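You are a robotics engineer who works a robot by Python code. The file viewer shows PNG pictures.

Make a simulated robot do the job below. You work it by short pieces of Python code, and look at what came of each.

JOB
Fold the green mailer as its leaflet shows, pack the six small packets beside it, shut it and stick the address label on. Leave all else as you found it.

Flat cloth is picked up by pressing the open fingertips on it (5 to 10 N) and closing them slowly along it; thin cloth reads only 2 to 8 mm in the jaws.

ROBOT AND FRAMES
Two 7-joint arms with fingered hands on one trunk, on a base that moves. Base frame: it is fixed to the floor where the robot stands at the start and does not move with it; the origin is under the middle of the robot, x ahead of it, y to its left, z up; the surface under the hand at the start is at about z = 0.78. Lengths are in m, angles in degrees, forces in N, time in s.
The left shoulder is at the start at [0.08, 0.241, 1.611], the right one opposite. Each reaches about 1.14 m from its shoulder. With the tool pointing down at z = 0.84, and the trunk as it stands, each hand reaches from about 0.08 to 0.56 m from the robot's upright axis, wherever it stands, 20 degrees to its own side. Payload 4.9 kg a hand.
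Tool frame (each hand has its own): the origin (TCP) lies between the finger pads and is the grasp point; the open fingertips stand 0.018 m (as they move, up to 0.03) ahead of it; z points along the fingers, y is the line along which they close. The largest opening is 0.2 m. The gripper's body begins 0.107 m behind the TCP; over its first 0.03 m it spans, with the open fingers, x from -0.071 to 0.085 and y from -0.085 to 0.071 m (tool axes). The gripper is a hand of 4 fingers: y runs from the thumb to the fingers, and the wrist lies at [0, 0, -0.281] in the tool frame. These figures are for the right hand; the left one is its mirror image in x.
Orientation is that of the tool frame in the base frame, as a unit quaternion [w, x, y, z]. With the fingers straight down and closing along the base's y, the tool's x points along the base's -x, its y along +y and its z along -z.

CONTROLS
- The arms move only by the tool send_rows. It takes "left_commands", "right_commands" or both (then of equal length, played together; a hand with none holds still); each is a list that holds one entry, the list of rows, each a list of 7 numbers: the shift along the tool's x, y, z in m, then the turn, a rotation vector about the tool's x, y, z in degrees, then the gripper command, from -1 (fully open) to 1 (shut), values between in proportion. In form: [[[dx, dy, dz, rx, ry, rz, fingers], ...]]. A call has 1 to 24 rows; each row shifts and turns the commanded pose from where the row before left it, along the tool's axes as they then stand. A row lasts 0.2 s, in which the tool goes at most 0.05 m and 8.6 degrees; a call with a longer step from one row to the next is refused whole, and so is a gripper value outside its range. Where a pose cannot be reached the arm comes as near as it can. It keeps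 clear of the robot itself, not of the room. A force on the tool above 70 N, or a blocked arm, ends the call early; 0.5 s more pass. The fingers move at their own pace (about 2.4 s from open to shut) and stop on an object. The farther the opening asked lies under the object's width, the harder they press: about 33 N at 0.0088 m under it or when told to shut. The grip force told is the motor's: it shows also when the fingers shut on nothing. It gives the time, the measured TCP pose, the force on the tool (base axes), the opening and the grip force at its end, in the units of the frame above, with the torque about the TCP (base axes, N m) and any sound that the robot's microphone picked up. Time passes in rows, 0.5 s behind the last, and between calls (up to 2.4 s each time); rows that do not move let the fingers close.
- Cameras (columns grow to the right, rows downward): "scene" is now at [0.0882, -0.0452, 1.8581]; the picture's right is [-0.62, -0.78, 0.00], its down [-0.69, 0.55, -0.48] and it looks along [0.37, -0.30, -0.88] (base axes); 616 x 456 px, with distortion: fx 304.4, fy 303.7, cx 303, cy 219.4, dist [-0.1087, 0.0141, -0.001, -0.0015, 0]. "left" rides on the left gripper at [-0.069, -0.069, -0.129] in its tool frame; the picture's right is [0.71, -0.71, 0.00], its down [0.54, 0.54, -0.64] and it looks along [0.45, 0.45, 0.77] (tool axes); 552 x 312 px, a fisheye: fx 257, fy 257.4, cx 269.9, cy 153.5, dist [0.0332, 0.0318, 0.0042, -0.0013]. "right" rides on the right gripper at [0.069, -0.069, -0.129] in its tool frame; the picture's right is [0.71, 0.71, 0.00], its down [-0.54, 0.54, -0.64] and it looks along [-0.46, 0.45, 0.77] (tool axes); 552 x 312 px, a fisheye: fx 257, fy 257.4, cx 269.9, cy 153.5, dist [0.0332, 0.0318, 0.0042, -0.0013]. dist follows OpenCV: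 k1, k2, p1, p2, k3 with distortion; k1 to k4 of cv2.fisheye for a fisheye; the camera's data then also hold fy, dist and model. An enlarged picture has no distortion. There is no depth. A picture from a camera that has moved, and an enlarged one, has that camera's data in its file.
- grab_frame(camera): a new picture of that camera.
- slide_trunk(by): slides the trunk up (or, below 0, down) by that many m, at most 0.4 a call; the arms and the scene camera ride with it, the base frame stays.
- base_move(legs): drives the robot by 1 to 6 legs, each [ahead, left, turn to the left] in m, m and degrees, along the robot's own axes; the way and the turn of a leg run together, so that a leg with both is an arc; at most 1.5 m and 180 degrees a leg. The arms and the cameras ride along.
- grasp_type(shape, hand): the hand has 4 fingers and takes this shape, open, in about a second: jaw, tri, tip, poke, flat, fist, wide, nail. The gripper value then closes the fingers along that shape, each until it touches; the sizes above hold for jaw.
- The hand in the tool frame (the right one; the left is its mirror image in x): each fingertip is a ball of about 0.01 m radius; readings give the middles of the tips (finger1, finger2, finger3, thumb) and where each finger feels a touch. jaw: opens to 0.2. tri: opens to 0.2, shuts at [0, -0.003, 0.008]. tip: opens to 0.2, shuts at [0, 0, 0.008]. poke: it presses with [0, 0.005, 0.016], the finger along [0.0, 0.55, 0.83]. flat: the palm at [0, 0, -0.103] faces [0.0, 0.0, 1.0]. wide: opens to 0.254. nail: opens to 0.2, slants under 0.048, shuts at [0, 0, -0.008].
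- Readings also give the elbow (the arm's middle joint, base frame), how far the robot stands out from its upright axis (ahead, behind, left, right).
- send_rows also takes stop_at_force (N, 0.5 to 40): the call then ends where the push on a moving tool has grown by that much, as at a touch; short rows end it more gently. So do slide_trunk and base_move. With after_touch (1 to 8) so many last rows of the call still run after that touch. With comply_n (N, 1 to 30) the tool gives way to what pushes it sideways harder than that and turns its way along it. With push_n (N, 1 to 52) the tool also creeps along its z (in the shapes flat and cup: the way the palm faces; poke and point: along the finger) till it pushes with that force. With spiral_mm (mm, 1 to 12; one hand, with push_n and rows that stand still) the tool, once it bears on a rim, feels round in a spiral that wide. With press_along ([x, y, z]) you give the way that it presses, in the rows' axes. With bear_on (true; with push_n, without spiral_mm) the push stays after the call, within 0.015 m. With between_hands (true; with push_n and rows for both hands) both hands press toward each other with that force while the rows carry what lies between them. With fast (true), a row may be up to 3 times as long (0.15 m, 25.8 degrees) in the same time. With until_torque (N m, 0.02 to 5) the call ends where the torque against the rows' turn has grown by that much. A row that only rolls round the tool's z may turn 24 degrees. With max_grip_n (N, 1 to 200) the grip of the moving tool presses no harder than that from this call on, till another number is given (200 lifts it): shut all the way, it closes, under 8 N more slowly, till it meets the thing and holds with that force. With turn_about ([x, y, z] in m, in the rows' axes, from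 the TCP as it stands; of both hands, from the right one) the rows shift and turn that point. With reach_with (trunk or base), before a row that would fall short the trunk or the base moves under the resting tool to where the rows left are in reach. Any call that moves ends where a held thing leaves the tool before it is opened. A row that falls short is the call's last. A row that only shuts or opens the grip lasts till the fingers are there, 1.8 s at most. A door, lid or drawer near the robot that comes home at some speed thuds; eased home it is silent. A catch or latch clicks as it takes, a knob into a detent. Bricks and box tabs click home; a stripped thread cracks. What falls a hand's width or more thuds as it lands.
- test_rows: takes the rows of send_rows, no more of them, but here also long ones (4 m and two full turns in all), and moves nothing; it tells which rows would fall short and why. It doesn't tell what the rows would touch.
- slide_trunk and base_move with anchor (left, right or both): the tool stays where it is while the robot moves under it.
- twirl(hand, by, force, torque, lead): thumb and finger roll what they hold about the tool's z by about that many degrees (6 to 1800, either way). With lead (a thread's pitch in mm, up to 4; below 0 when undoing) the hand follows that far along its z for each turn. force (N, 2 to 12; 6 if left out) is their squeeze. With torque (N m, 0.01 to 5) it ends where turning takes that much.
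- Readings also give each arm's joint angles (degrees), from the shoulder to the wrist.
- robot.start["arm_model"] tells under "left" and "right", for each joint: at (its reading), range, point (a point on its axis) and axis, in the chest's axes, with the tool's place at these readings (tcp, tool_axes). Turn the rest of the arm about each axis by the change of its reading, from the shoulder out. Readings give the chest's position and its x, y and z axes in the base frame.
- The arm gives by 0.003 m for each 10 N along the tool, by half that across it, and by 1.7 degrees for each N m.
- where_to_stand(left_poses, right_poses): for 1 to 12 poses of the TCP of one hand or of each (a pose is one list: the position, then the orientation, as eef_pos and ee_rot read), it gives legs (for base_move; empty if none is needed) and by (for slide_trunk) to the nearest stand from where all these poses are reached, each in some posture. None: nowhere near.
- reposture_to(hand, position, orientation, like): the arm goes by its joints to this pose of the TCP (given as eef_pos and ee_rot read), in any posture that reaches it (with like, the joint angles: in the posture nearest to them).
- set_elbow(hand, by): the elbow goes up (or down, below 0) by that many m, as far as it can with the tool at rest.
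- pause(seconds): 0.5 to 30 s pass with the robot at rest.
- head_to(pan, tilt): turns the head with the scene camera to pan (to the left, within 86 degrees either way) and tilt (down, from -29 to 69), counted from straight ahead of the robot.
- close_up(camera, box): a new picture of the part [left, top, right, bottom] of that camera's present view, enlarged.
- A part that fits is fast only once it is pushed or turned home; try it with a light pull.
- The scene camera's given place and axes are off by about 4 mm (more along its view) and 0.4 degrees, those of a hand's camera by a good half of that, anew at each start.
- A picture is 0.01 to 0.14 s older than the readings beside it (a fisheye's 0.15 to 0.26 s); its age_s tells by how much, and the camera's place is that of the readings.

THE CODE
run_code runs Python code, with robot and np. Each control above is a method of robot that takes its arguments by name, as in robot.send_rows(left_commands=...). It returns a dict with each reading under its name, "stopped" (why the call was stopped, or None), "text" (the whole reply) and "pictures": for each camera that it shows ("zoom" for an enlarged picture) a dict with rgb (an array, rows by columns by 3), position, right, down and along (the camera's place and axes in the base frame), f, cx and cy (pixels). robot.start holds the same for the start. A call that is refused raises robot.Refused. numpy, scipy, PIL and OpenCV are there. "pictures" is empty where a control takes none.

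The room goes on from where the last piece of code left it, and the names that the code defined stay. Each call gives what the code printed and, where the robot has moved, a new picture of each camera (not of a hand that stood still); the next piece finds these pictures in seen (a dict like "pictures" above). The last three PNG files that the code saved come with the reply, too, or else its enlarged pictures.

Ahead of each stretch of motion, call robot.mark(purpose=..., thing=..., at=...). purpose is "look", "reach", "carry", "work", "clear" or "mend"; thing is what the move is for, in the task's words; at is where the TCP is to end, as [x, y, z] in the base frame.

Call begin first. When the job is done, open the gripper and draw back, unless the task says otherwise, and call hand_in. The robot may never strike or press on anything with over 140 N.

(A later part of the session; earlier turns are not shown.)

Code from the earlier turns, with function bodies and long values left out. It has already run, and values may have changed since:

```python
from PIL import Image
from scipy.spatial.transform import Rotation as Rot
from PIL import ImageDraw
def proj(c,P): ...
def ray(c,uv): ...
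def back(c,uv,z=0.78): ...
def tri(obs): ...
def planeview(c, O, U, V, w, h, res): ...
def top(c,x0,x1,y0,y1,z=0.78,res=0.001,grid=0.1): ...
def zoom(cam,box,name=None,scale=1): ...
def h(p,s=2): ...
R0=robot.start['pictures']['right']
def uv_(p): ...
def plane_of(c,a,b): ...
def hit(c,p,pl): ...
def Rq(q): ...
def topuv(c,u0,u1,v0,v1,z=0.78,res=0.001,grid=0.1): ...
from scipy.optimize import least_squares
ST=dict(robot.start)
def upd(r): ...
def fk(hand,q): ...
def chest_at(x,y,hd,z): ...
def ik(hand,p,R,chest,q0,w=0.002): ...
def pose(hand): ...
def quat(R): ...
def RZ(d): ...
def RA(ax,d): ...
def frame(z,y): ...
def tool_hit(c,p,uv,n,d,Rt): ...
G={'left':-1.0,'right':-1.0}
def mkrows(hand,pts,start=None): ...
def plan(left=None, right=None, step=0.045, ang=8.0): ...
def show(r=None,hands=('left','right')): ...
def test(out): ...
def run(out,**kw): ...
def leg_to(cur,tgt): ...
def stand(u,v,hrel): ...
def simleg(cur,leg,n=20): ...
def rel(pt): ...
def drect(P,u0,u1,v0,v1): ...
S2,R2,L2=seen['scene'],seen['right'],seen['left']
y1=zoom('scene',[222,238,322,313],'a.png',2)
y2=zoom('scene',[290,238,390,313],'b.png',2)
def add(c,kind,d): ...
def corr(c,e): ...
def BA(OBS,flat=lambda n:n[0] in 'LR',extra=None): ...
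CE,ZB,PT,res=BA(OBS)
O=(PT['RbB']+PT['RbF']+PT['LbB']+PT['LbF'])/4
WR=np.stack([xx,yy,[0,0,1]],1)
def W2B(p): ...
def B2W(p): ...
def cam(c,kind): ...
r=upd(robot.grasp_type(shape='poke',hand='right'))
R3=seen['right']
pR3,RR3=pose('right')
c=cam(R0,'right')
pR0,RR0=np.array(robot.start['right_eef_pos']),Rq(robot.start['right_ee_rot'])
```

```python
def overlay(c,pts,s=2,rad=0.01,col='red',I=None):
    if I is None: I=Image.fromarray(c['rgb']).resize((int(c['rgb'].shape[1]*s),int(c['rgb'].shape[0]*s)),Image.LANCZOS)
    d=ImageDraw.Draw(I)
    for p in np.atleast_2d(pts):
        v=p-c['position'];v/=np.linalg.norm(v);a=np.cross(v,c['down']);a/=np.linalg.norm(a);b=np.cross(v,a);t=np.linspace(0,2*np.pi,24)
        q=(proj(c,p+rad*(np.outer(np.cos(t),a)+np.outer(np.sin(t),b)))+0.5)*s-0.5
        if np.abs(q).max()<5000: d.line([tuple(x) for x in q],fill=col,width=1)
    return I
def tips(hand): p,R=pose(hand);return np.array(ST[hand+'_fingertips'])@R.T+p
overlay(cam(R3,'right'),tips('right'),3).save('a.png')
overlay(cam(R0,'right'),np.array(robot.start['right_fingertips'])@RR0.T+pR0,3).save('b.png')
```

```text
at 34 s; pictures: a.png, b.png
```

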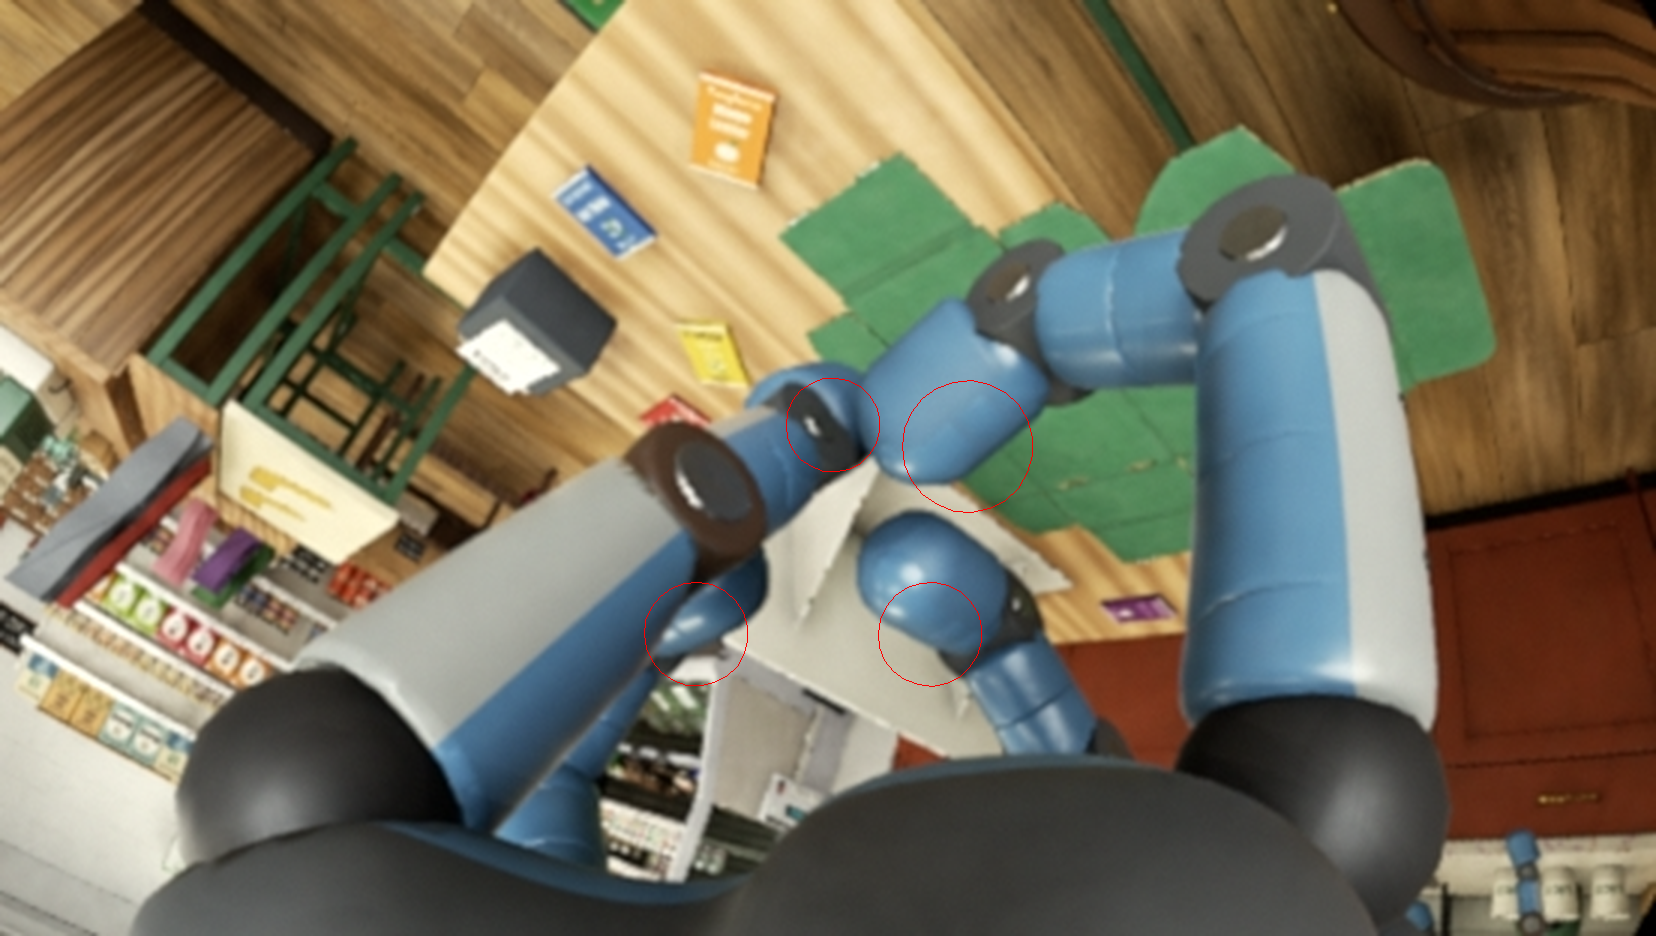

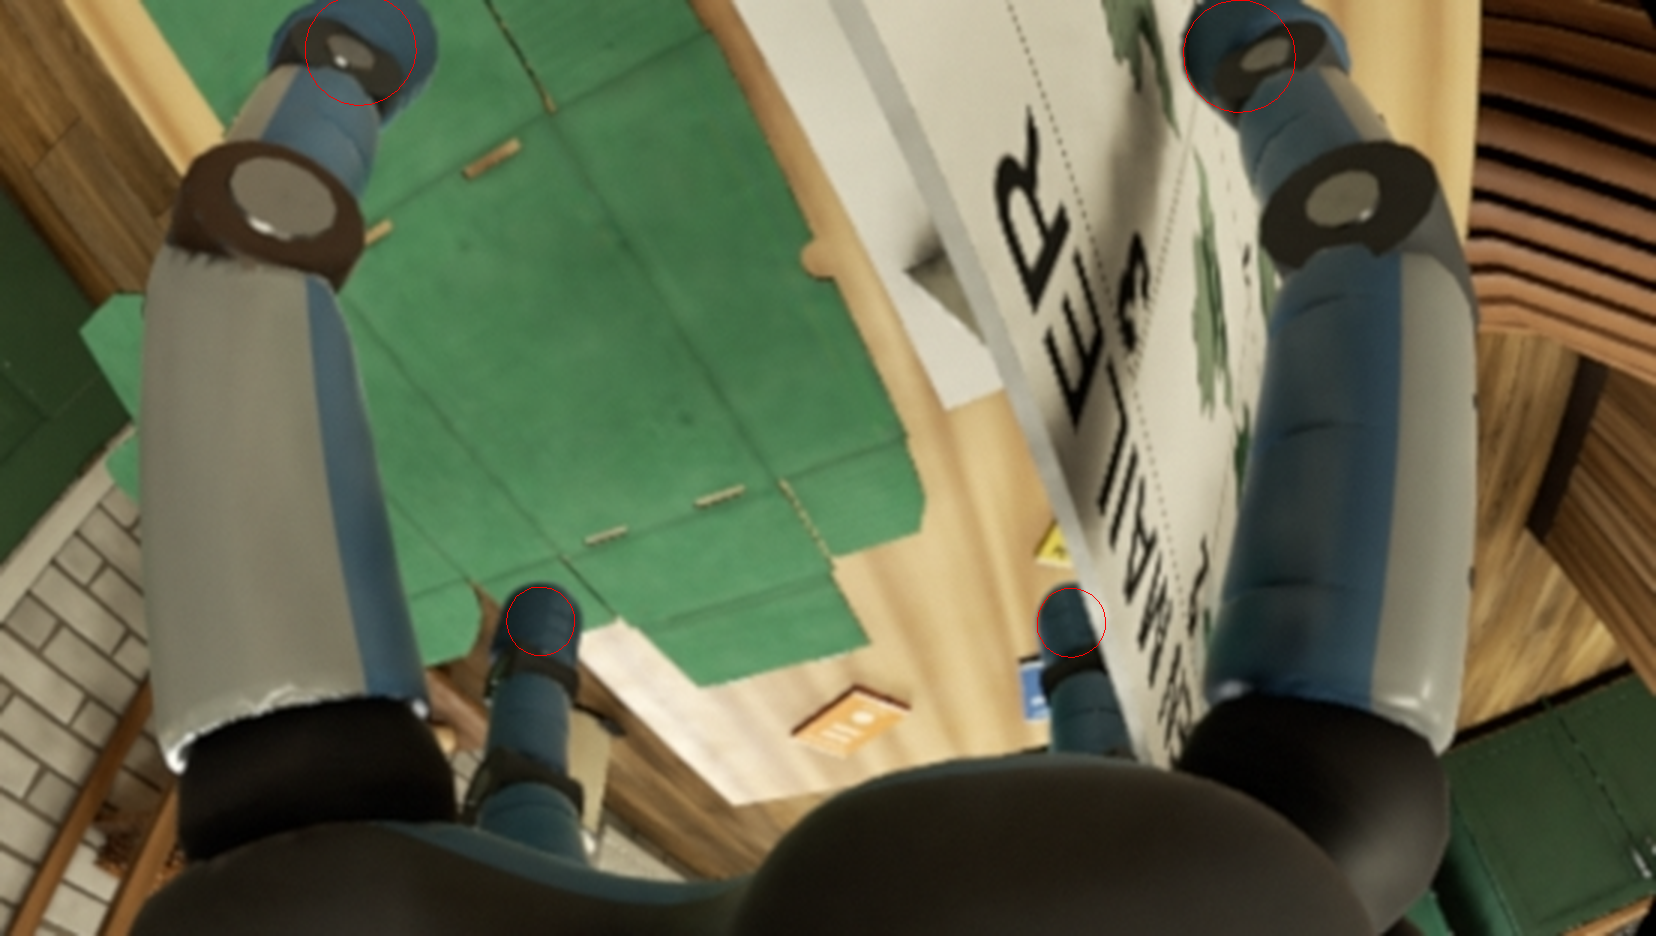

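```python
def RX(d): return RA([1,0,0],d)
def RY(d): return RA([0,1,0],d)
D0=frame([0,0,-1],[1,0,0])   # fingers down, thumb toward the robot, in the box frame
BX={'o':np.zeros(3),'yaw':0.0}
def bp(p): return W2B(BX['o']+RZ(BX['yaw'])@np.array(p,float))
def bR(R): return WR@RZ(BX['yaw'])@R
def pb(p): return (B2W(p)-BX['o'])@RZ(BX['yaw'])
def Rb(R): return (WR@RZ(BX['yaw'])).T@R
def at(pt,R,tp=(0,0,0.008)): return (bp(np.array(pt,float)-R@np.array(tp,float)),bR(R))
Rh=RY(12)@RX(35)@RZ(135)@D0
print(Rh[:,2],Rh@[0.069,-0.069,-0.129])
def Rlift(roll): return RZ(12)@RX(-95)@RZ(roll)@D0
print(Rlift(-45)[:,2],Rlift(-45)@[0,0.058,0],Rlift(45)@[0,0.058,0])
def liftpt(th,rho=0.066,y=0.10,off=0.0135):
    t=np.radians(th);return np.array([-0.0775-rho*np.cos(t)-off*np.sin(t),y,0.003+rho*np.sin(t)-off*np.cos(t)])
F2=(0,0.058,0.019)
x,y,hd=ST['robot x, y, heading']
BX['o']=np.array([-0.045,0,0])
for zc in(1.50,1.45,1.40):
    ch=chest_at(x,y,hd,zc)
    for nm,hand,(p,R),q0 in[('hold','right',at([0.015,-0.04,0.013],Rh),ST['right_joint angles']),
        ('pre','left',at([-0.165,0.21,-0.03],Rlift(-45),F2),[10,20,0,40,-80,-80,0]),('l0','left',at(liftpt(-5),Rlift(-45),F2),[10,20,0,40,-80,-80,0]),('l100','left',at(liftpt(100),Rlift(0),F2),[10,20,0,40,-80,-80,0])]:
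        q,e,ea,pts=ik(hand,p,R,ch,np.array(q0,float));print(zc,nm,np.round(q),round(e,4),round(ea,1),'elbow',B2W(pts[3]),'wrist',B2W(pts[5]))
BX['o']=np.zeros(3)
```

```text
[-0.1703  0.5736 -0.8013] [ 0.0103 -0.1539  0.0486]
[ 0.2071 -0.9744  0.0872] [0.0394 0.012  0.0409] [ 0.0409  0.005  -0.0409]
1.5 hold [  37.   45.  -92.   65.   88.  -64. -112.] 0.0 0.0 elbow [-0.3107 -0.3999  0.4045] wrist [ 0.0191 -0.2056  0.2444]
1.5 pre [-107.  -21.   90.   23.  128.  -97. -104.] 0.0191 3.4 elbow [-0.4877  0.3841  0.3035] wrist [-0.3262  0.4847 -0.0652]
1.5 l0 [  14.   20.   80.   10.   12. -105. -112.] 0.0004 0.1 elbow [-0.4284  0.3174  0.3033] wrist [-0.2889  0.3799 -0.0824]
1.5 l100 [  24.   -3.   -1.   66.   89. -102.  -27.] 0.0 0.0 elbow [-0.564   0.2466  0.2709] wrist [-0.2432  0.38    0.0442]
1.45 hold [  40.   48.  -94.   73.   87.  -66. -106.] 0.0 0.0 elbow [-0.3092 -0.4257  0.3703] wrist [ 0.0191 -0.2056  0.2444]
1.45 pre [ -99.  -15.  110.   33.  103. -104.  -95.] 0.0001 0.0 elbow [-0.5152  0.3646  0.2423] wrist [-0.3116  0.49   -0.0968]
1.45 l0 [  19.   -0.    8.   48.   84. -103.  -87.] 0.0 0.0 elbow [-0.5416  0.2588  0.2225] wrist [-0.2886  0.38   -0.0832]
1.45 l100 [  29.   -7.   -5.   77.   90. -102.  -19.] 0.0 0.0 elbow [-0.588   0.2316  0.2209] wrist [-0.2432  0.38    0.0442]
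1.4 hold [  42.   51.  -94.   80.   88.  -68. -100.] 0.0 0.0 elbow [-0.305  -0.4468  0.3385] wrist [ 0.0191 -0.2056  0.2443]
1.4 pre [ -61.   -6.   94.   54.   86. -112.  -81.] 0.0001 0.0 elbow [-0.5624  0.3016  0.1749] wrist [-0.3117  0.4899 -0.0968]
1.4 l0 [  33.   -6.   -5.   64.   86. -105.  -77.] 0.0 0.0 elbow [-0.5825  0.2341  0.1707] wrist [-0.2886  0.38   -0.0832]
1.4 l100 [  31.  -10.   -6.   87.   91. -103.  -11.] 0.0 0.0 elbow [-0.6044  0.2208  0.1719] wrist [-0.2432  0.38    0.0442]
at 34 s; pictures: none, as the robot has not moved
```

```python
def Rlift(roll): return RZ(12)@RX(-93)@RZ(roll)@D0
robot.mark(purpose='reach',thing='green mailer',at=W2B([0.015,-0.04,0.03]).tolist())
upd(robot.grasp_type(shape='jaw',hand='right'));r=upd(robot.grasp_type(shape='flat',hand='left'));print(r['left_fingertips'])
r=upd(robot.slide_trunk(by=-0.19));show(r)
ph,Rhb=at([0.015,-0.04,0.035],Rh)
pl,Rl=at([-0.215,0.225,-0.025],Rlift(-45),F2)
pl1,Rl1=at([-0.22,0.29,0.09],RZ(8)@RX(-50)@RZ(-25)@D0,F2)
pr,Rr=pose('right');Rm=Rr@Rot.from_rotvec(Rot.from_matrix(Rr.T@Rhb).as_rotvec()*0.55).as_matrix()
out=plan(right=[(W2B([-0.07,-0.17,0.13]),Rm,1.0),(ph,Rhb,1.0)],left=[(pl1,Rl1),(pl,Rl)])
r=test(out)
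```

```text
[[-0.0333, 0.0048, 0.0189], [0.0014, 0.0324, 0.0189], [0.0329, 0.0035, 0.0191], [0.0, 0.023, -0.0067]]
left p [ 0.7815 -1.0497  0.9553] F [-0.2, 0.3, 0.5] T [-0.03, -0.03, 0.01] w 0.1951 0.2 q [31.1, -17.5, -3.4, 146.8, 11.0, -107.2, -21.0] el [1.2334, -1.0498, 0.9772]
right p [ 1.0454 -0.3846  0.9576] F [-0.9, -0.5, 0.4] T [-0.02, -0.03, 0.03] w 0.2 0.0 q [97.1, 80.5, -128.6, 147.0, 29.1, -66.5, -26.2] el [1.4968, -0.2251, 1.32]
13 rows: every row is in reach
left fingertips at the last pose, as now bent (base frame): [[0.868, -0.938, 0.739], [0.824, -0.931, 0.737], [0.825, -0.929, 0.693], [0.826, -0.961, 0.731]]
right fingertips at the last pose, as now bent (base frame): [[0.79, -0.573, 0.787], [0.728, -0.686, 0.874], [0.586, -0.631, 0.842], [0.648, -0.519, 0.755]]
at 38 s; pictures: scene, right, left
```

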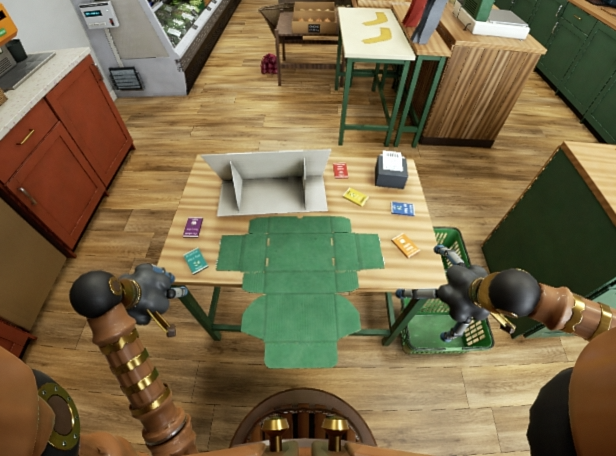

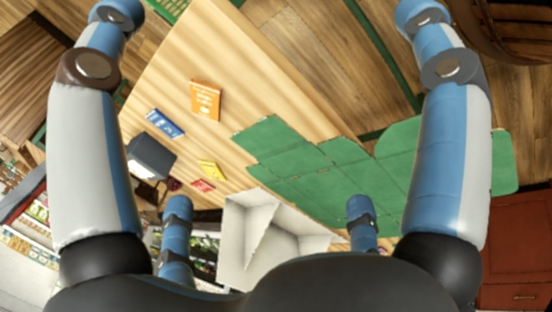

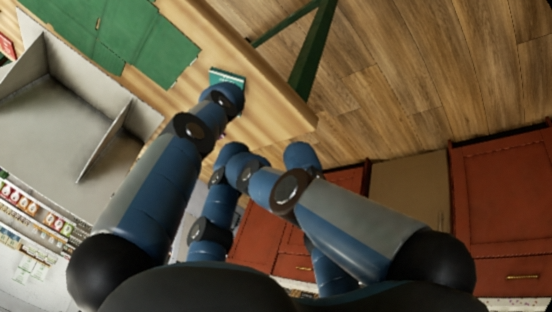

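```python
F2=(0.0014,0.0324,0.019)
pl,Rl=at([-0.215,0.225,-0.025],Rlift(-45),F2)
pl1,Rl1=at([-0.22,0.29,0.09],RZ(8)@RX(-50)@RZ(-25)@D0,F2)
out=plan(right=[(W2B([-0.07,-0.17,0.13]),Rm,1.0),(ph,Rhb,1.0)],left=[(pl1,Rl1),(pl,Rl)],step=0.04,ang=7)
r=run(out);print(r['right_fingertips'],pb(tips('right')),pb(tips('left')))
```

```text
left err mm [ 0.6  1.7 -0.7] deg 0.14
right err mm [-2.7  1.2  0.8] deg 0.32
left p [ 0.8301 -0.9503  0.7314] F [-0.6, 1.2, -0.1] T [0.0, 0.03, 0.01] w 0.1951 0.1 q [-65.4, -11.4, 89.3, 55.8, 95.5, -107.4, -79.5] el [1.1014, -1.1595, 0.9809]
right p [ 0.6857 -0.5952  0.8222] F [-0.9, 0.4, 1.3] T [0.02, 0.06, 0.01] w 0.0658 0.1 q [35.7, 61.7, -102.5, 72.5, 103.7, -58.8, -105.0] el [1.0726, -0.3185, 1.1997]
  > right_touch: [-, -, -, [0.0025, -0.0423, 0.0193]]
[[0.0476, -0.0008, 0.0092], [0.0004, 0.0488, 0.0084], [-0.0429, 0.0001, 0.0077], [-0.0005, -0.0394, 0.008]] [[-0.0185 -0.0677  0.0224]
 [-0.0123 -0.012   0.0617]
 [ 0.0511 -0.0153  0.0469]
 [ 0.0424 -0.0626  0.0146]] [[-0.2569  0.2143 -0.0214]
 [-0.2132  0.2245 -0.0235]
 [-0.2132  0.2212 -0.0679]
 [-0.2252  0.25   -0.03  ]]
at 43 s; pictures: scene, right, left
```

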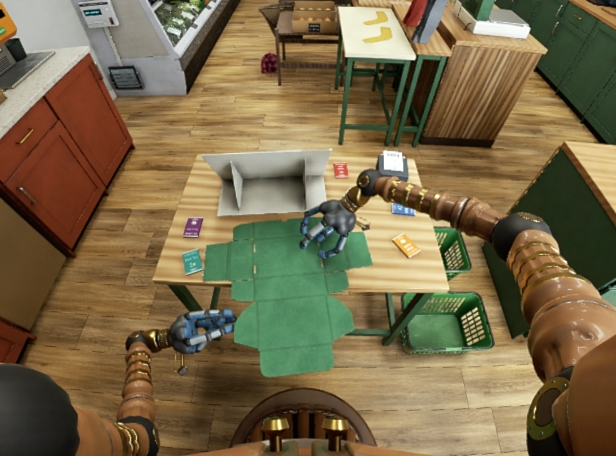

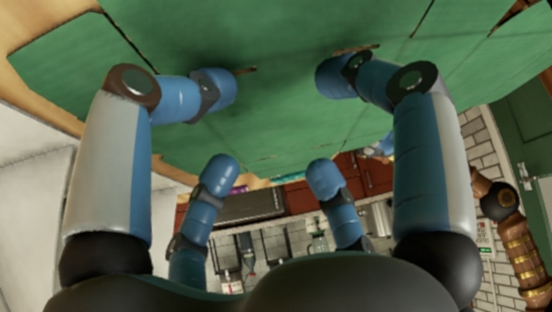

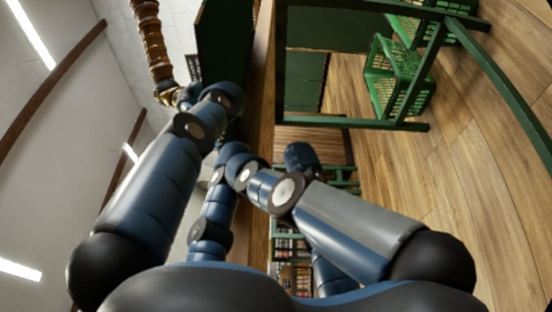

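```python
A_=0.0775;B_=0.1185;EY=0.1155;HW=0.0775;TK=0.003
def T(R=np.eye(3),t=(0,0,0)): M=np.eye(4);M[:3,:3]=R;M[:3,3]=t;return M
def hinge(pt,ax,deg): pt=np.array(pt,float);R=RA(ax,deg);return T(R,pt-R@pt)
ANG0=dict(F=0,B=0,eFL=0,eFR=0,eBL=0,eBR=0,oL=0,oR=0,sL=0,sR=0,iL=0,iR=0,lid=0,dL=0,dR=0,tuck=0)
def panels(a,zz=0.003):
    hz=0.0015;P={}
    def put(n,M,pts): q=np.array([[x,y,zz,1] for x,y in pts]);P[n]=(q@M.T)[:,:3]
    put('base',np.eye(4),[(A_,B_),(A_,-B_),(-A_,-B_),(-A_,B_)])
    MF=hinge([A_,0,hz],[0,-1,0],a['F']);MB=hinge([-A_,0,hz],[0,1,0],a['B'])
    put('F',MF,[(A_,EY),(0.155,EY),(0.155,0.011),(0.145,0),(0.155,-0.011),(0.155,-EY),(A_,-EY)]);put('B',MB,[(-A_,EY),(-0.156,EY),(-0.156,-EY),(-A_,-EY)])
    ML=MB@hinge([-0.156,0,hz],[0,1,0],a['lid']);put('lid',ML,[(-0.156,0.1077),(-0.3055,0.1077),(-0.3055,-0.1077),(-0.156,-0.1077)])
    put('tuck',ML@hinge([-0.3055,0,hz],[0,1,0],a['tuck']),[(-0.3055,0.103),(-0.358,0.103),(-0.372,0.097),(-0.3778,0.084),(-0.3778,-0.084),(-0.372,-0.097),(-0.358,-0.103),(-0.3055,-0.103)])
    for s,n in((1,'L'),(-1,'R')):
        for sx,M,w in((1,MF,'F'),(-1,MB,'B')):
            put('e'+w+n,M@hinge([0,s*EY,hz],[s,0,0],a['e'+w+n]),[(sx*x,s*y) for x,y in[(0.0795,EY),(0.0795,0.184),(0.083,0.187),(0.1375,0.187),(0.150,0.162),(0.153,EY)]])
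        Mo=hinge([0,s*B_,hz],[s,0,0],a['o'+n]);put('o'+n,Mo,[(A_,s*B_),(A_,s*0.198),(-A_,s*0.198),(-A_,s*B_)])
        Ms=Mo@hinge([0,s*0.198,hz],[s,0,0],a['s'+n]);put('s'+n,Ms,[(0.0735,s*0.198),(0.0735,s*0.2045),(-0.0735,s*0.2045),(-0.0735,s*0.198)])
        Mi=Ms@hinge([0,s*0.2045,hz],[s,0,0],a['i'+n])
        put('i'+n,Mi,[(x,s*y) for x,y in[(0.0735,0.2045),(0.0706,0.281),(0.053,0.281),(0.053,0.285),(0.026,0.285),(0.026,0.281),(-0.026,0.281),(-0.026,0.285),(-0.053,0.285),(-0.053,0.281),(-0.0706,0.281),(-0.0735,0.2045)]])
        put('d'+n,ML@hinge([0,s*0.1077,hz],[s,0,0],a['d'+n]),[(x,s*y) for x,y in[(-0.159,0.1077),(-0.162,0.121),(-0.172,0.138),(-0.19,0.156),(-0.2215,0.177),(-0.2733,0.177),(-0.298,0.1077)]])
    return P
AN=dict(ANG0)
def wire(c,a=None,s=2,col='red',I=None,only=None):
    if I is None: I=Image.fromarray(c['rgb']).resize((int(c['rgb'].shape[1]*s),int(c['rgb'].shape[0]*s)),Image.LANCZOS)
    d=ImageDraw.Draw(I)
    for n,pl in panels(a or AN).items():
        if only and n not in only: continue
        for i in range(len(pl)):
            seg=np.linspace(pl[i],pl[(i+1)%len(pl)],6);q=(proj(c,np.array([bp(x) for x in seg]))+0.5)*s-0.5
            if np.abs(q).max()<5000: d.line([tuple(x) for x in q],fill=col,width=1)
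    return I
def zb_(kind,lo,hi,name=None,s=2,w=False):
    # enlarge the part of a camera's view that holds the box-frame block lo..hi
    c=cam(robot.grab_frame(camera=kind)['pictures'][kind],kind)
    q=proj(c,[bp([x,y,z]) for x in(lo[0],hi[0]) for y in(lo[1],hi[1]) for z in(lo[2],hi[2])]);H,Wd=c['rgb'].shape[:2]
    box=[int(max(0,q[:,0].min())),int(max(0,q[:,1].min())),int(min(Wd,q[:,0].max()+1)),int(min(H,q[:,1].max()+1))]
    z=cam(zoom(kind,box),kind)
    if name: (wire(z,s=s) if w else Image.fromarray(z['rgb']).resize((int(z['rgb'].shape[1]*s),int(z['rgb'].shape[0]*s)),Image.LANCZOS)).save(name)
    return z
k1=zb_('scene',[-0.2,0.0,0],[0.2,0.42,0],'a.png')
k2=zb_('scene',[-0.4,-0.32,0],[0.17,0.34,0],'b.png')
```

```text
at 45 s; pictures: a.png, b.png
```

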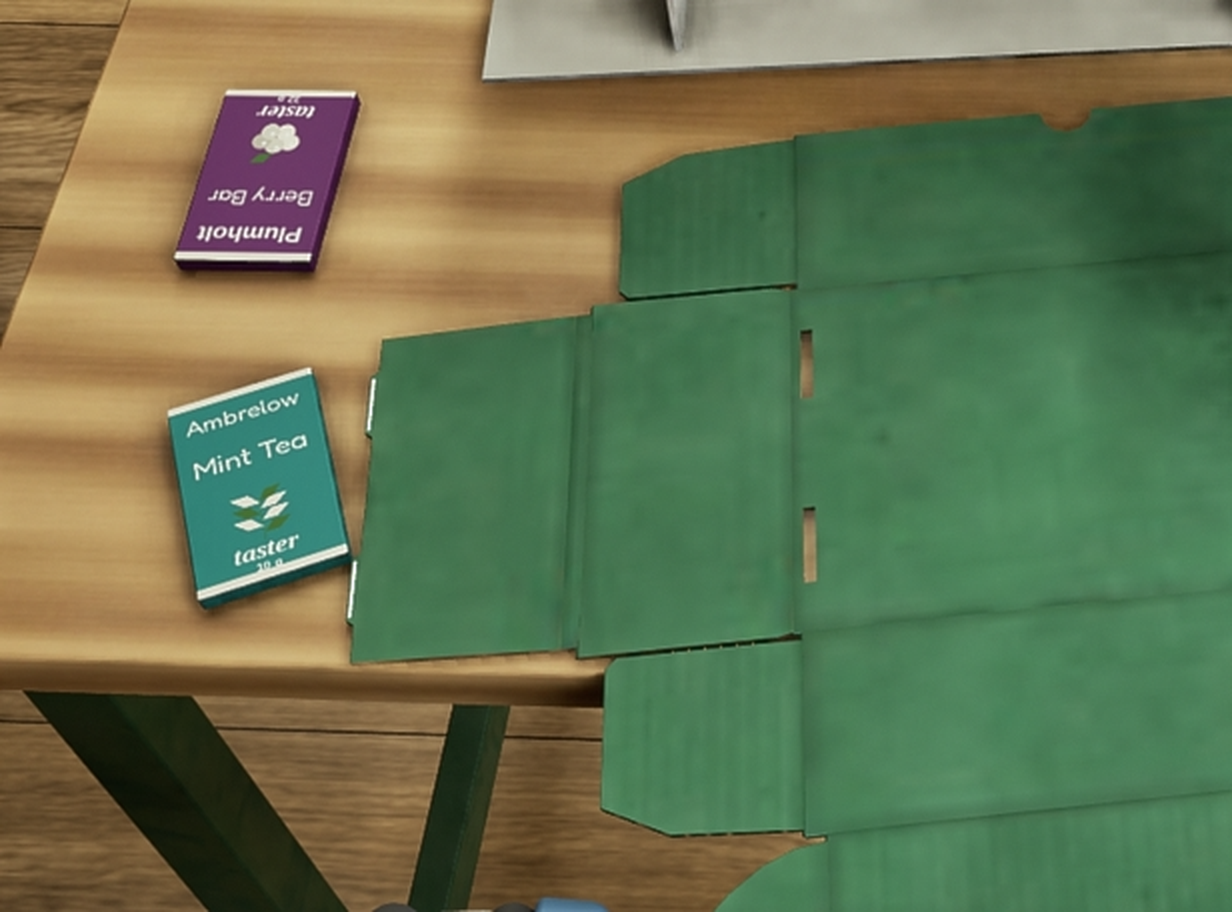

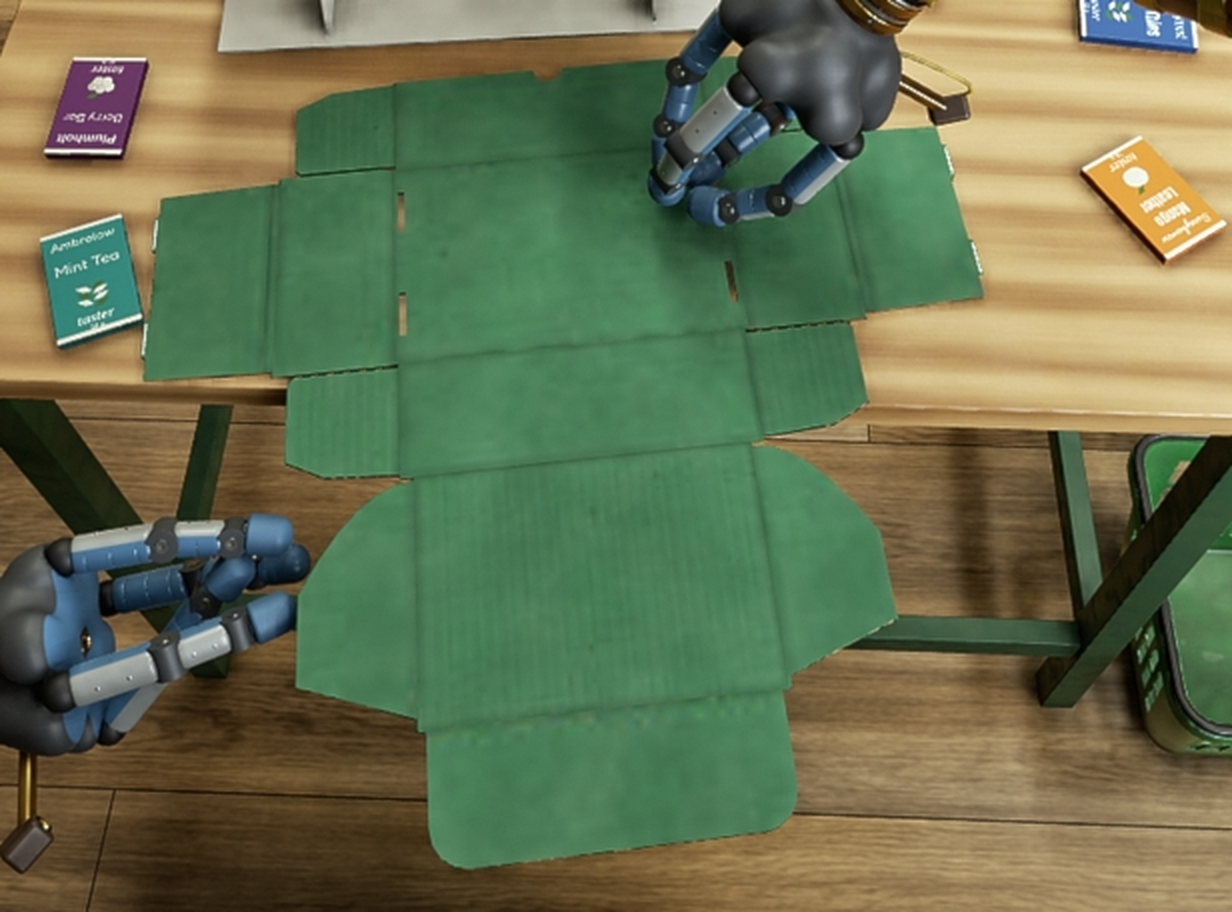

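```python
def fitpose(pairs,z=0.7833):
    # pairs: (camera, pixel, box xy)
    Pw=np.array([B2W(back(c,px,z)[0])[:2] for c,px,_ in pairs]);Pb=np.array([q for _,_,q in pairs])
    f=lambda x:(Pb@RZ(x[2])[:2,:2].T+x[:2]-Pw).ravel()
    s=least_squares(f,np.zeros(3));print('pose',s.x,'res mm',np.round(f(s.x)*1000,1));return s.x
x=fitpose([(k1,h((383,340)),(0.0706,0.281)),(k1,h((352,662)),(-0.0706,0.281)),(k1,h((795,287)),(0.0783,0.116)),(k1,h((801,637)),(-0.0783,0.116)),(k2,h((934,127)),(0.0706,-0.281)),(k2,h((982,297)),(-0.0706,-0.281)),(k2,h((746,331)),(-0.0783,-0.116))])
BX['o']=np.array([x[0],x[1],0]);BX['yaw']=x[2]
r=robot.grab_frame(camera='right');print(r.keys());print(r['text'][:600])
wire(k2).save('a.png');R4=cam(r['pictures']['right'],'right');wire(R4,s=3).save('b.png')
```

```text
pose [-0.0149  0.0467  5.7031] res mm [-0.2  0.7 -0.5  1.1  0.3  0.3  0.1  0.9 -0.1 -1.7  0.4 -1.6  0.1  0.3]
dict_keys(['stopped', 'text', 'taken', 'pictures'])
taken
at 45 s; pictures: a.png, b.png
```

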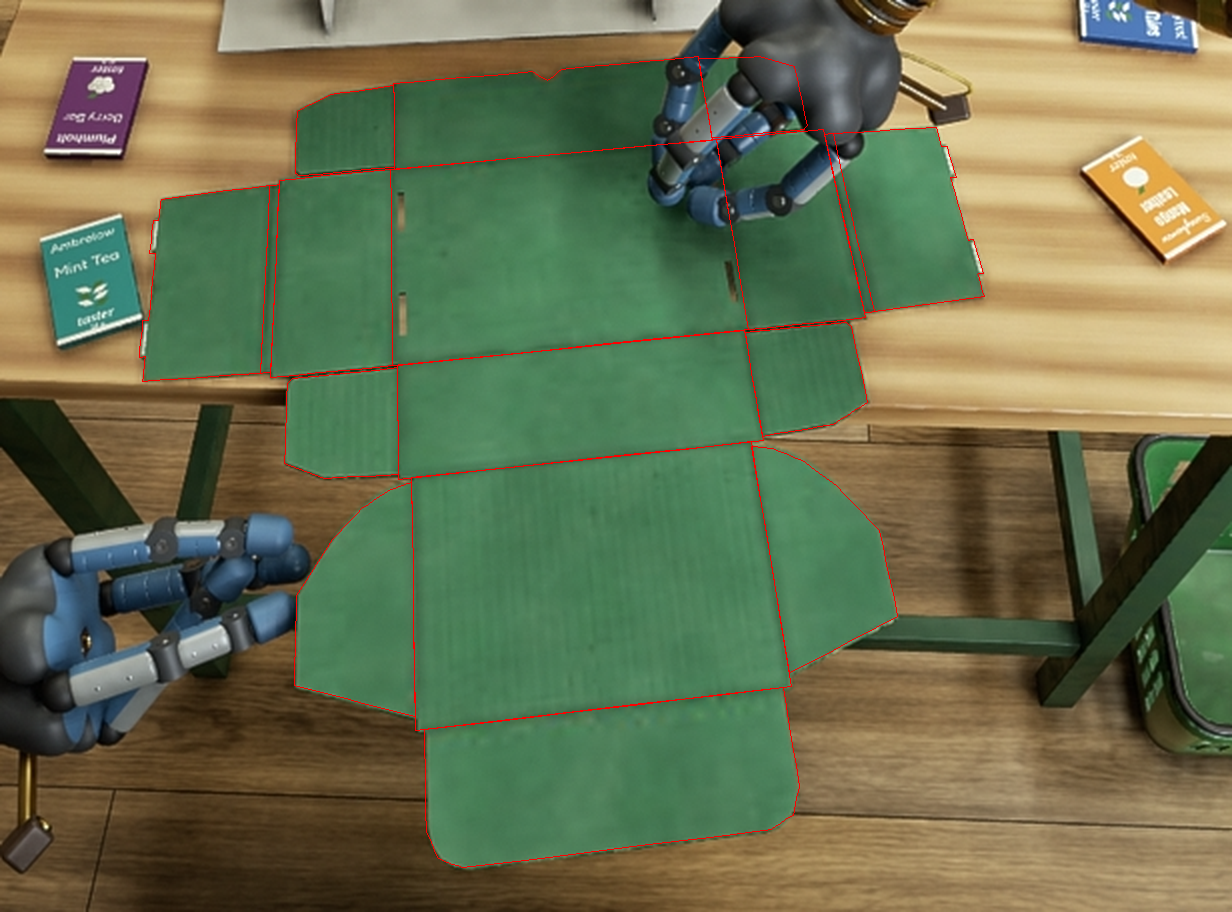

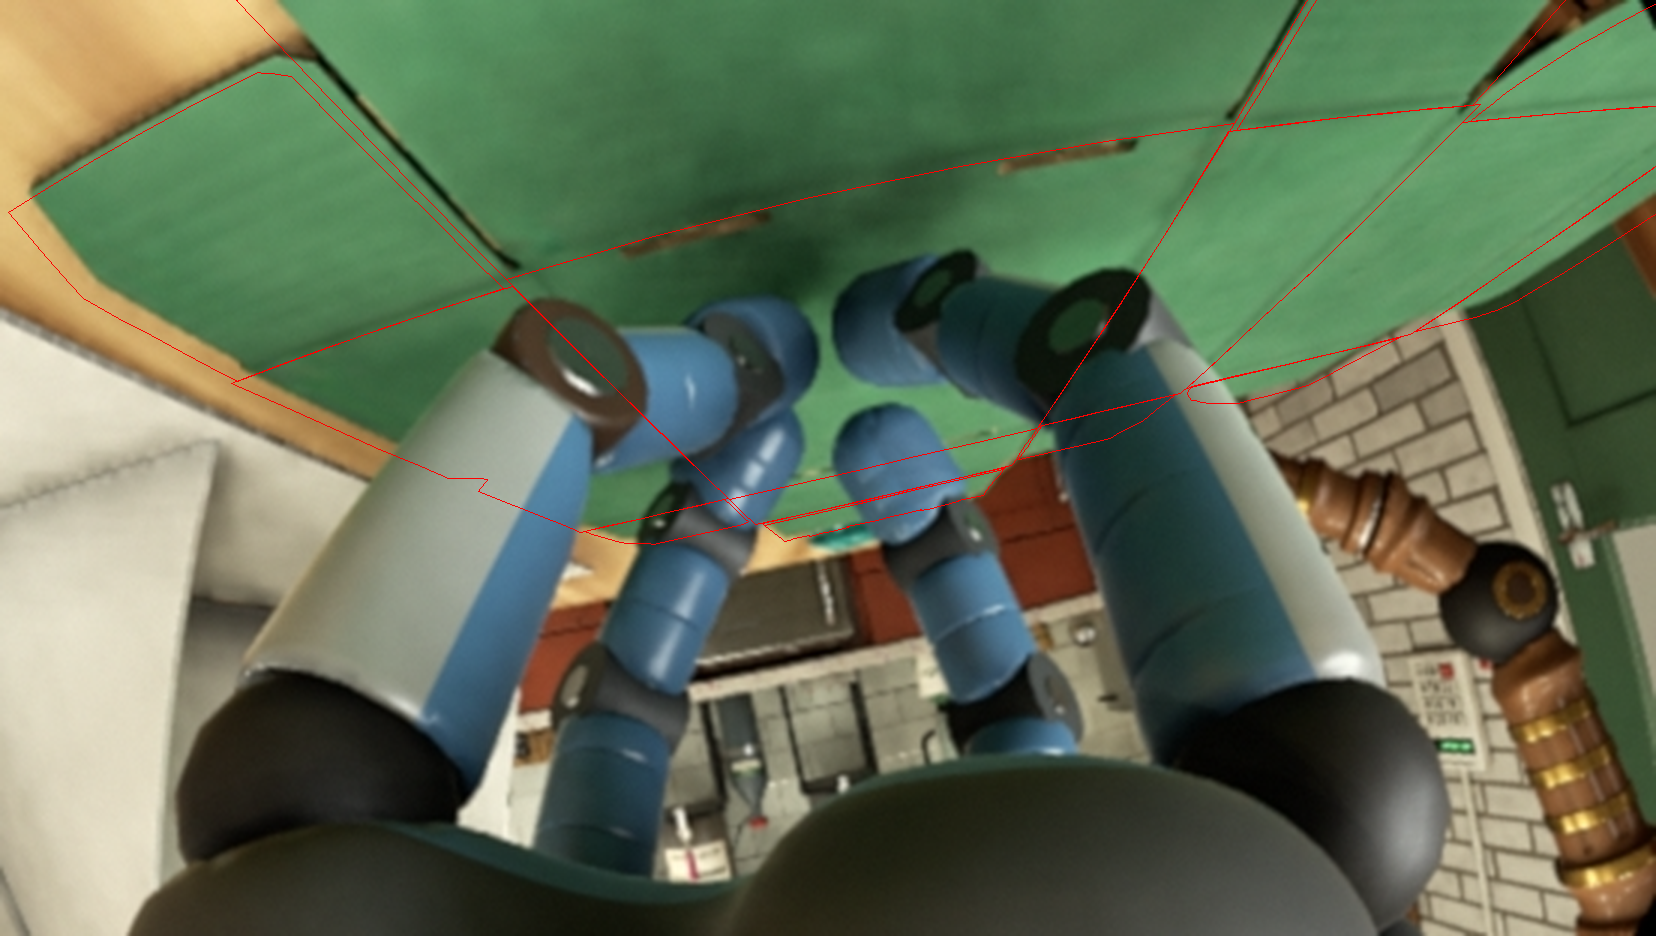

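```python
r=upd(robot.pause(seconds=0.5));print(r['right_fingertips'],r['right_force'],r['left_force'])
robot.mark(purpose='work',thing='green mailer (hold its floor, draw the back wall over the edge)',at=W2B([-0.025,-0.04,0.025]).tolist())
ph,Rhb=at([0.015,-0.04,0.025],Rh)
r=run(plan(right=[(W2B(B2W(ph)+[0,-0.01,0.01]),Rhb,1.0),(ph,Rhb,1.0)],step=0.02))
def down_in(hand): return (pose(hand)[1].T@np.array([0,0,-1.0])).tolist()
def still(hand,n): return {hand:[(*pose(hand),G[hand])]*n}
r=run(still('right',4),push_n=8,press_along=down_in('right'));print(pb(tips('right')))
```

```text
[[0.0131, -0.0005, 0.0114], [0.0001, 0.0127, 0.0102], [-0.0118, 0.0006, 0.0106], [0.0001, -0.0086, 0.0107]] [0.4, 0.1, -0.3] [0.0, 0.5, 1.1]
right err mm [ 0.3 -2.2 -0.3] deg 0.53
right p [ 0.6813 -0.6477  0.8111] F [-1.8, 0.3, -0.2] T [-0.03, -0.02, -0.02] w 0.0 33.2 q [29.5, 61.0, -101.8, 69.5, 104.1, -59.5, -106.6] el [1.043, -0.3492, 1.194]
right err mm [-0.8  0.7 -6.1] deg 0.2
right p [ 0.6805 -0.647   0.805 ] F [0.9, -0.9, 8.9] T [-0.07, -0.08, 0.0] w 0.0 32.4 q [28.9, 60.2, -101.3, 67.9, 104.1, -59.7, -107.8] el [1.0407, -0.3511, 1.1904]
[[ 0.0058 -0.0424  0.0156]
 [ 0.0096 -0.0333  0.0234]
 [ 0.0211 -0.0309  0.0204]
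 [ 0.0184 -0.0418  0.0152]]
at 49 s; pictures: scene, right
```

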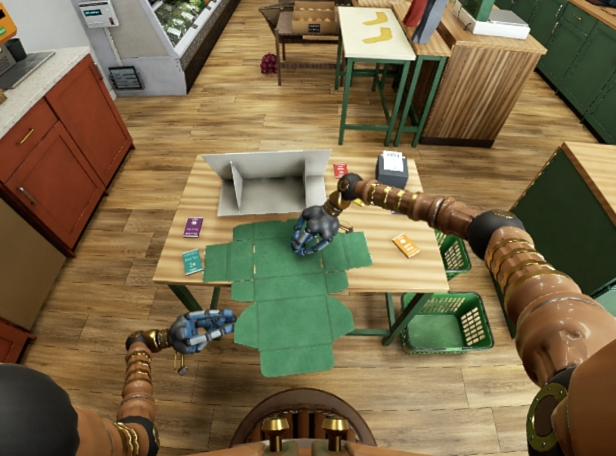

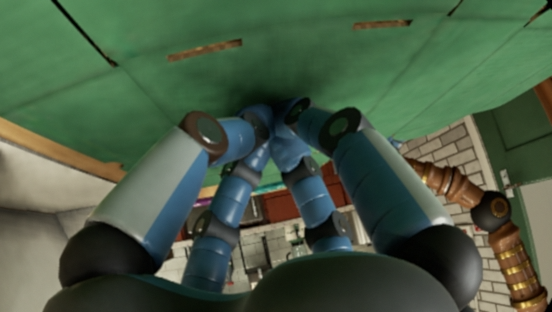

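```python
p,R=pose('right')
r=run(plan(right=[(p+WR@np.array([-0.028,-0.047,0]),R,1.0)],step=0.009),push_n=7,press_along=down_in('right'))
r=run(still('right',3),push_n=15,press_along=down_in('right'),bear_on=True);print(B2W(tips('right')))
BX['o']=BX['o']+[-0.028,-0.047,0]
k2=zb_('scene',[-0.4,-0.32,0],[0.17,0.34,0],'a.png',w=True)
```

```text
right err mm [-0.8 -0.5 -1.9] deg 0.48
right p [ 0.7226 -0.6135  0.8031] F [-1.3, -1.7, 6.4] T [-0.07, 0.06, -0.04] w 0.0 32.9 q [37.2, 59.5, -103.7, 75.0, 101.5, -60.5, -107.8] el [1.0832, -0.3156, 1.1836]
right err mm [-0.2  0.3 -0.5] deg 0.34
right p [ 0.7224 -0.6132  0.8026] F [-0.3, -0.5, 14.2] T [-0.13, -0.07, 0.0] w 0.0 33.4 q [37.0, 59.4, -103.5, 74.5, 101.7, -60.9, -108.2] el [1.0847, -0.3189, 1.1844]
[[-0.033  -0.0414  0.0142]
 [-0.0295 -0.0316  0.0215]
 [-0.018  -0.0284  0.0181]
 [-0.0201 -0.0388  0.0128]]
at 52 s; pictures: scene, right, a.png
```

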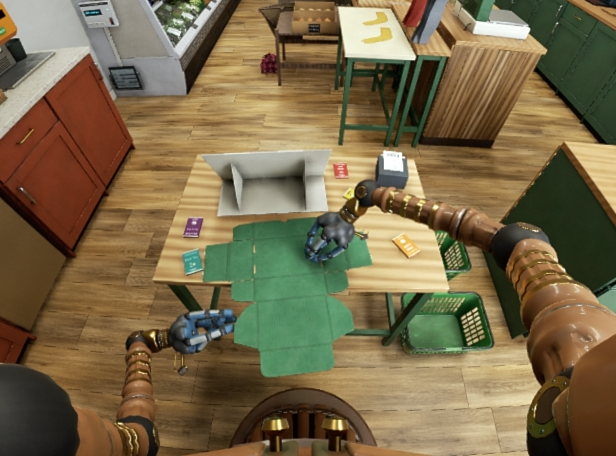

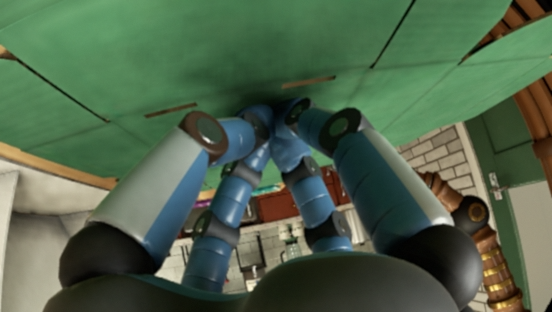

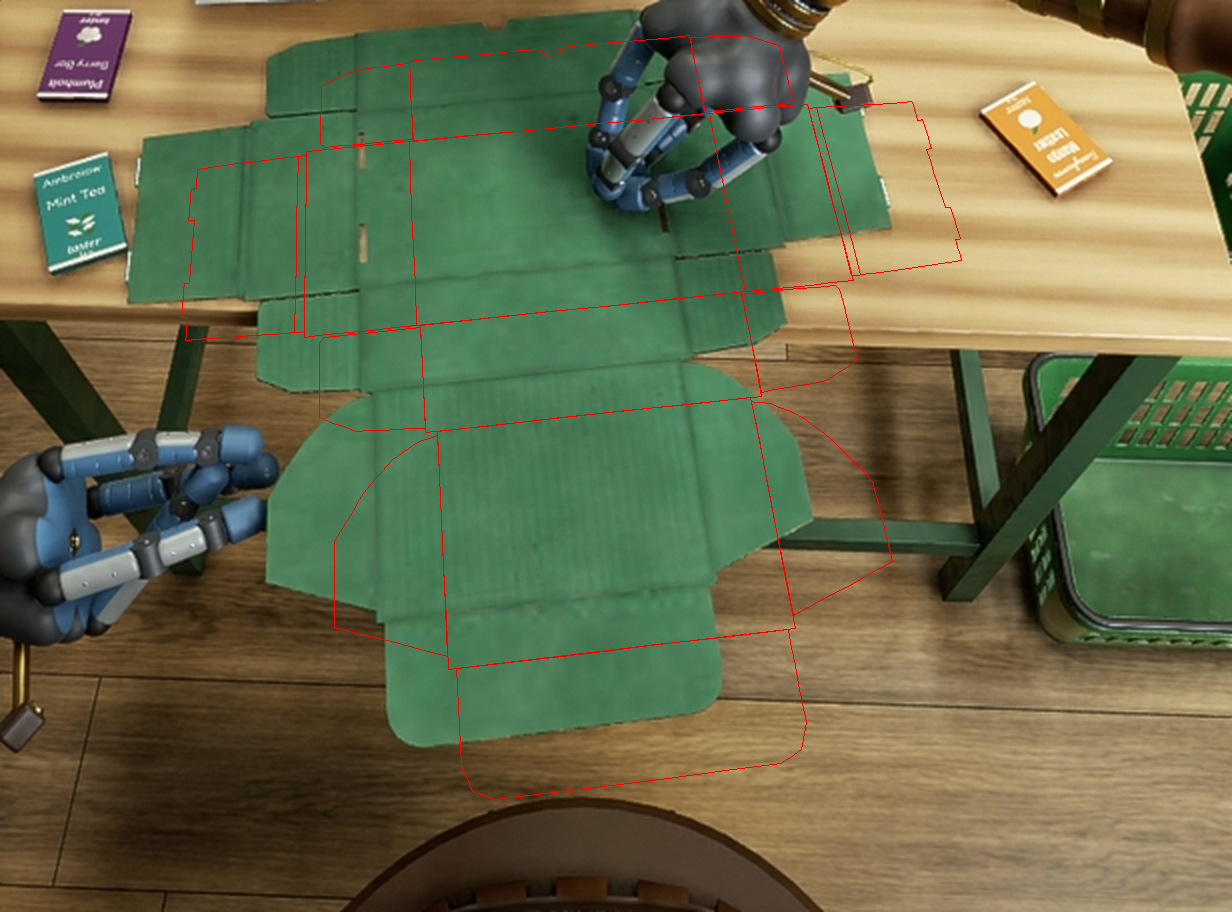

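```python
BX['o']=np.array([x[0],x[1],0])
robot.mark(purpose='work',thing='green mailer (hold its floor)',at=bp([0.02,-0.04,0.02]).tolist())
p,R=pose('right');ph,Rhb=at([0.02,-0.04,0.024],Rh)
pl0,Rl0=at([-0.15,0.215,-0.022],Rlift(-45),F2)
r=run(plan(right=[(p+[0,0,0.006],R,1.0),(ph,Rhb,1.0)],left=[None,(pl0,Rl0)],step=0.02))
r=run(still('right',4),push_n=16,press_along=down_in('right'),bear_on=True);print(pb(tips('right')))
robot.mark(purpose='work',thing='green mailer: back wall',at=at(liftpt(60),Rlift(-20),F2)[0].tolist())
wp=[(*at([-0.1435,0.10,-0.020],Rlift(-45),F2),-1,0.03)]
for t in range(0,61,10): wp.append((*at(liftpt(t),Rlift(-45+45*t/100),F2),-1,0.012))
out=plan(left=wp);test(out)
r=run(out);show(r,('right',))
AN['B']=60
k2=zb_('scene',[-0.25,-0.3,0],[0.17,0.34,0.25],'a.png',w=True)
```

```text
left err mm [-0.3  0.9  0.7] deg 0.21
right err mm [ 1.2 -1.1 -7.1] deg 0.57
left p [ 0.7963 -0.9578  0.7358] F [-0.2, -0.2, 0.4] T [0.0, -0.02, 0.05] w 0.1951 0.1 q [-69.0, -13.6, 90.4, 54.8, 102.0, -102.1, -79.3] el [1.0993, -1.1781, 0.9871]
right p [ 0.6773 -0.6453  0.8033] F [0.4, -1.1, 1.8] T [-0.01, -0.04, 0.0] w 0.0 33.7 q [28.7, 59.3, -99.6, 67.4, 102.2, -61.0, -108.0] el [1.0414, -0.356, 1.1844]
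right err mm [-1.6  0.5 -0.4] deg 0.24
right p [ 0.6757 -0.6448  0.8029] F [0.7, 0.7, 18.8] T [-0.1, -0.15, 0.09] w 0.0 32.9 q [28.5, 59.0, -99.2, 66.7, 102.3, -61.2, -108.6] el [1.0404, -0.358, 1.1841]
[[ 0.0114 -0.043   0.014 ]
 [ 0.0138 -0.0339  0.0216]
 [ 0.0263 -0.0318  0.0184]
 [ 0.0241 -0.0417  0.0135]]
17 rows: every row is in reach
left fingertips at the last pose, as now bent (base frame): [[0.812, -0.825, 0.856], [0.773, -0.822, 0.834], [0.793, -0.82, 0.795], [0.778, -0.851, 0.831]]
left err mm [-0.9 -1.7 -1.4] deg 0.48
left p [ 0.8062 -0.8432  0.8223] F [2.2, -2.1, -4.4] T [0.01, -0.22, 0.09] w 0.1951 0.1 q [-44.5, -19.4, 49.4, 82.2, 111.7, -81.7, -38.5] el [1.1633, -1.1996, 0.988]
right p [ 0.6743 -0.6454  0.805 ] F [-3.3, -0.5, 14.3] T [-0.11, 0.02, -0.05] w 0.0 32.7 q [28.7, 59.2, -99.1, 67.2, 102.2, -61.1, -108.3] el [1.0417, -0.3561, 1.1866]
at 58 s; pictures: scene, right, left, a.png
```

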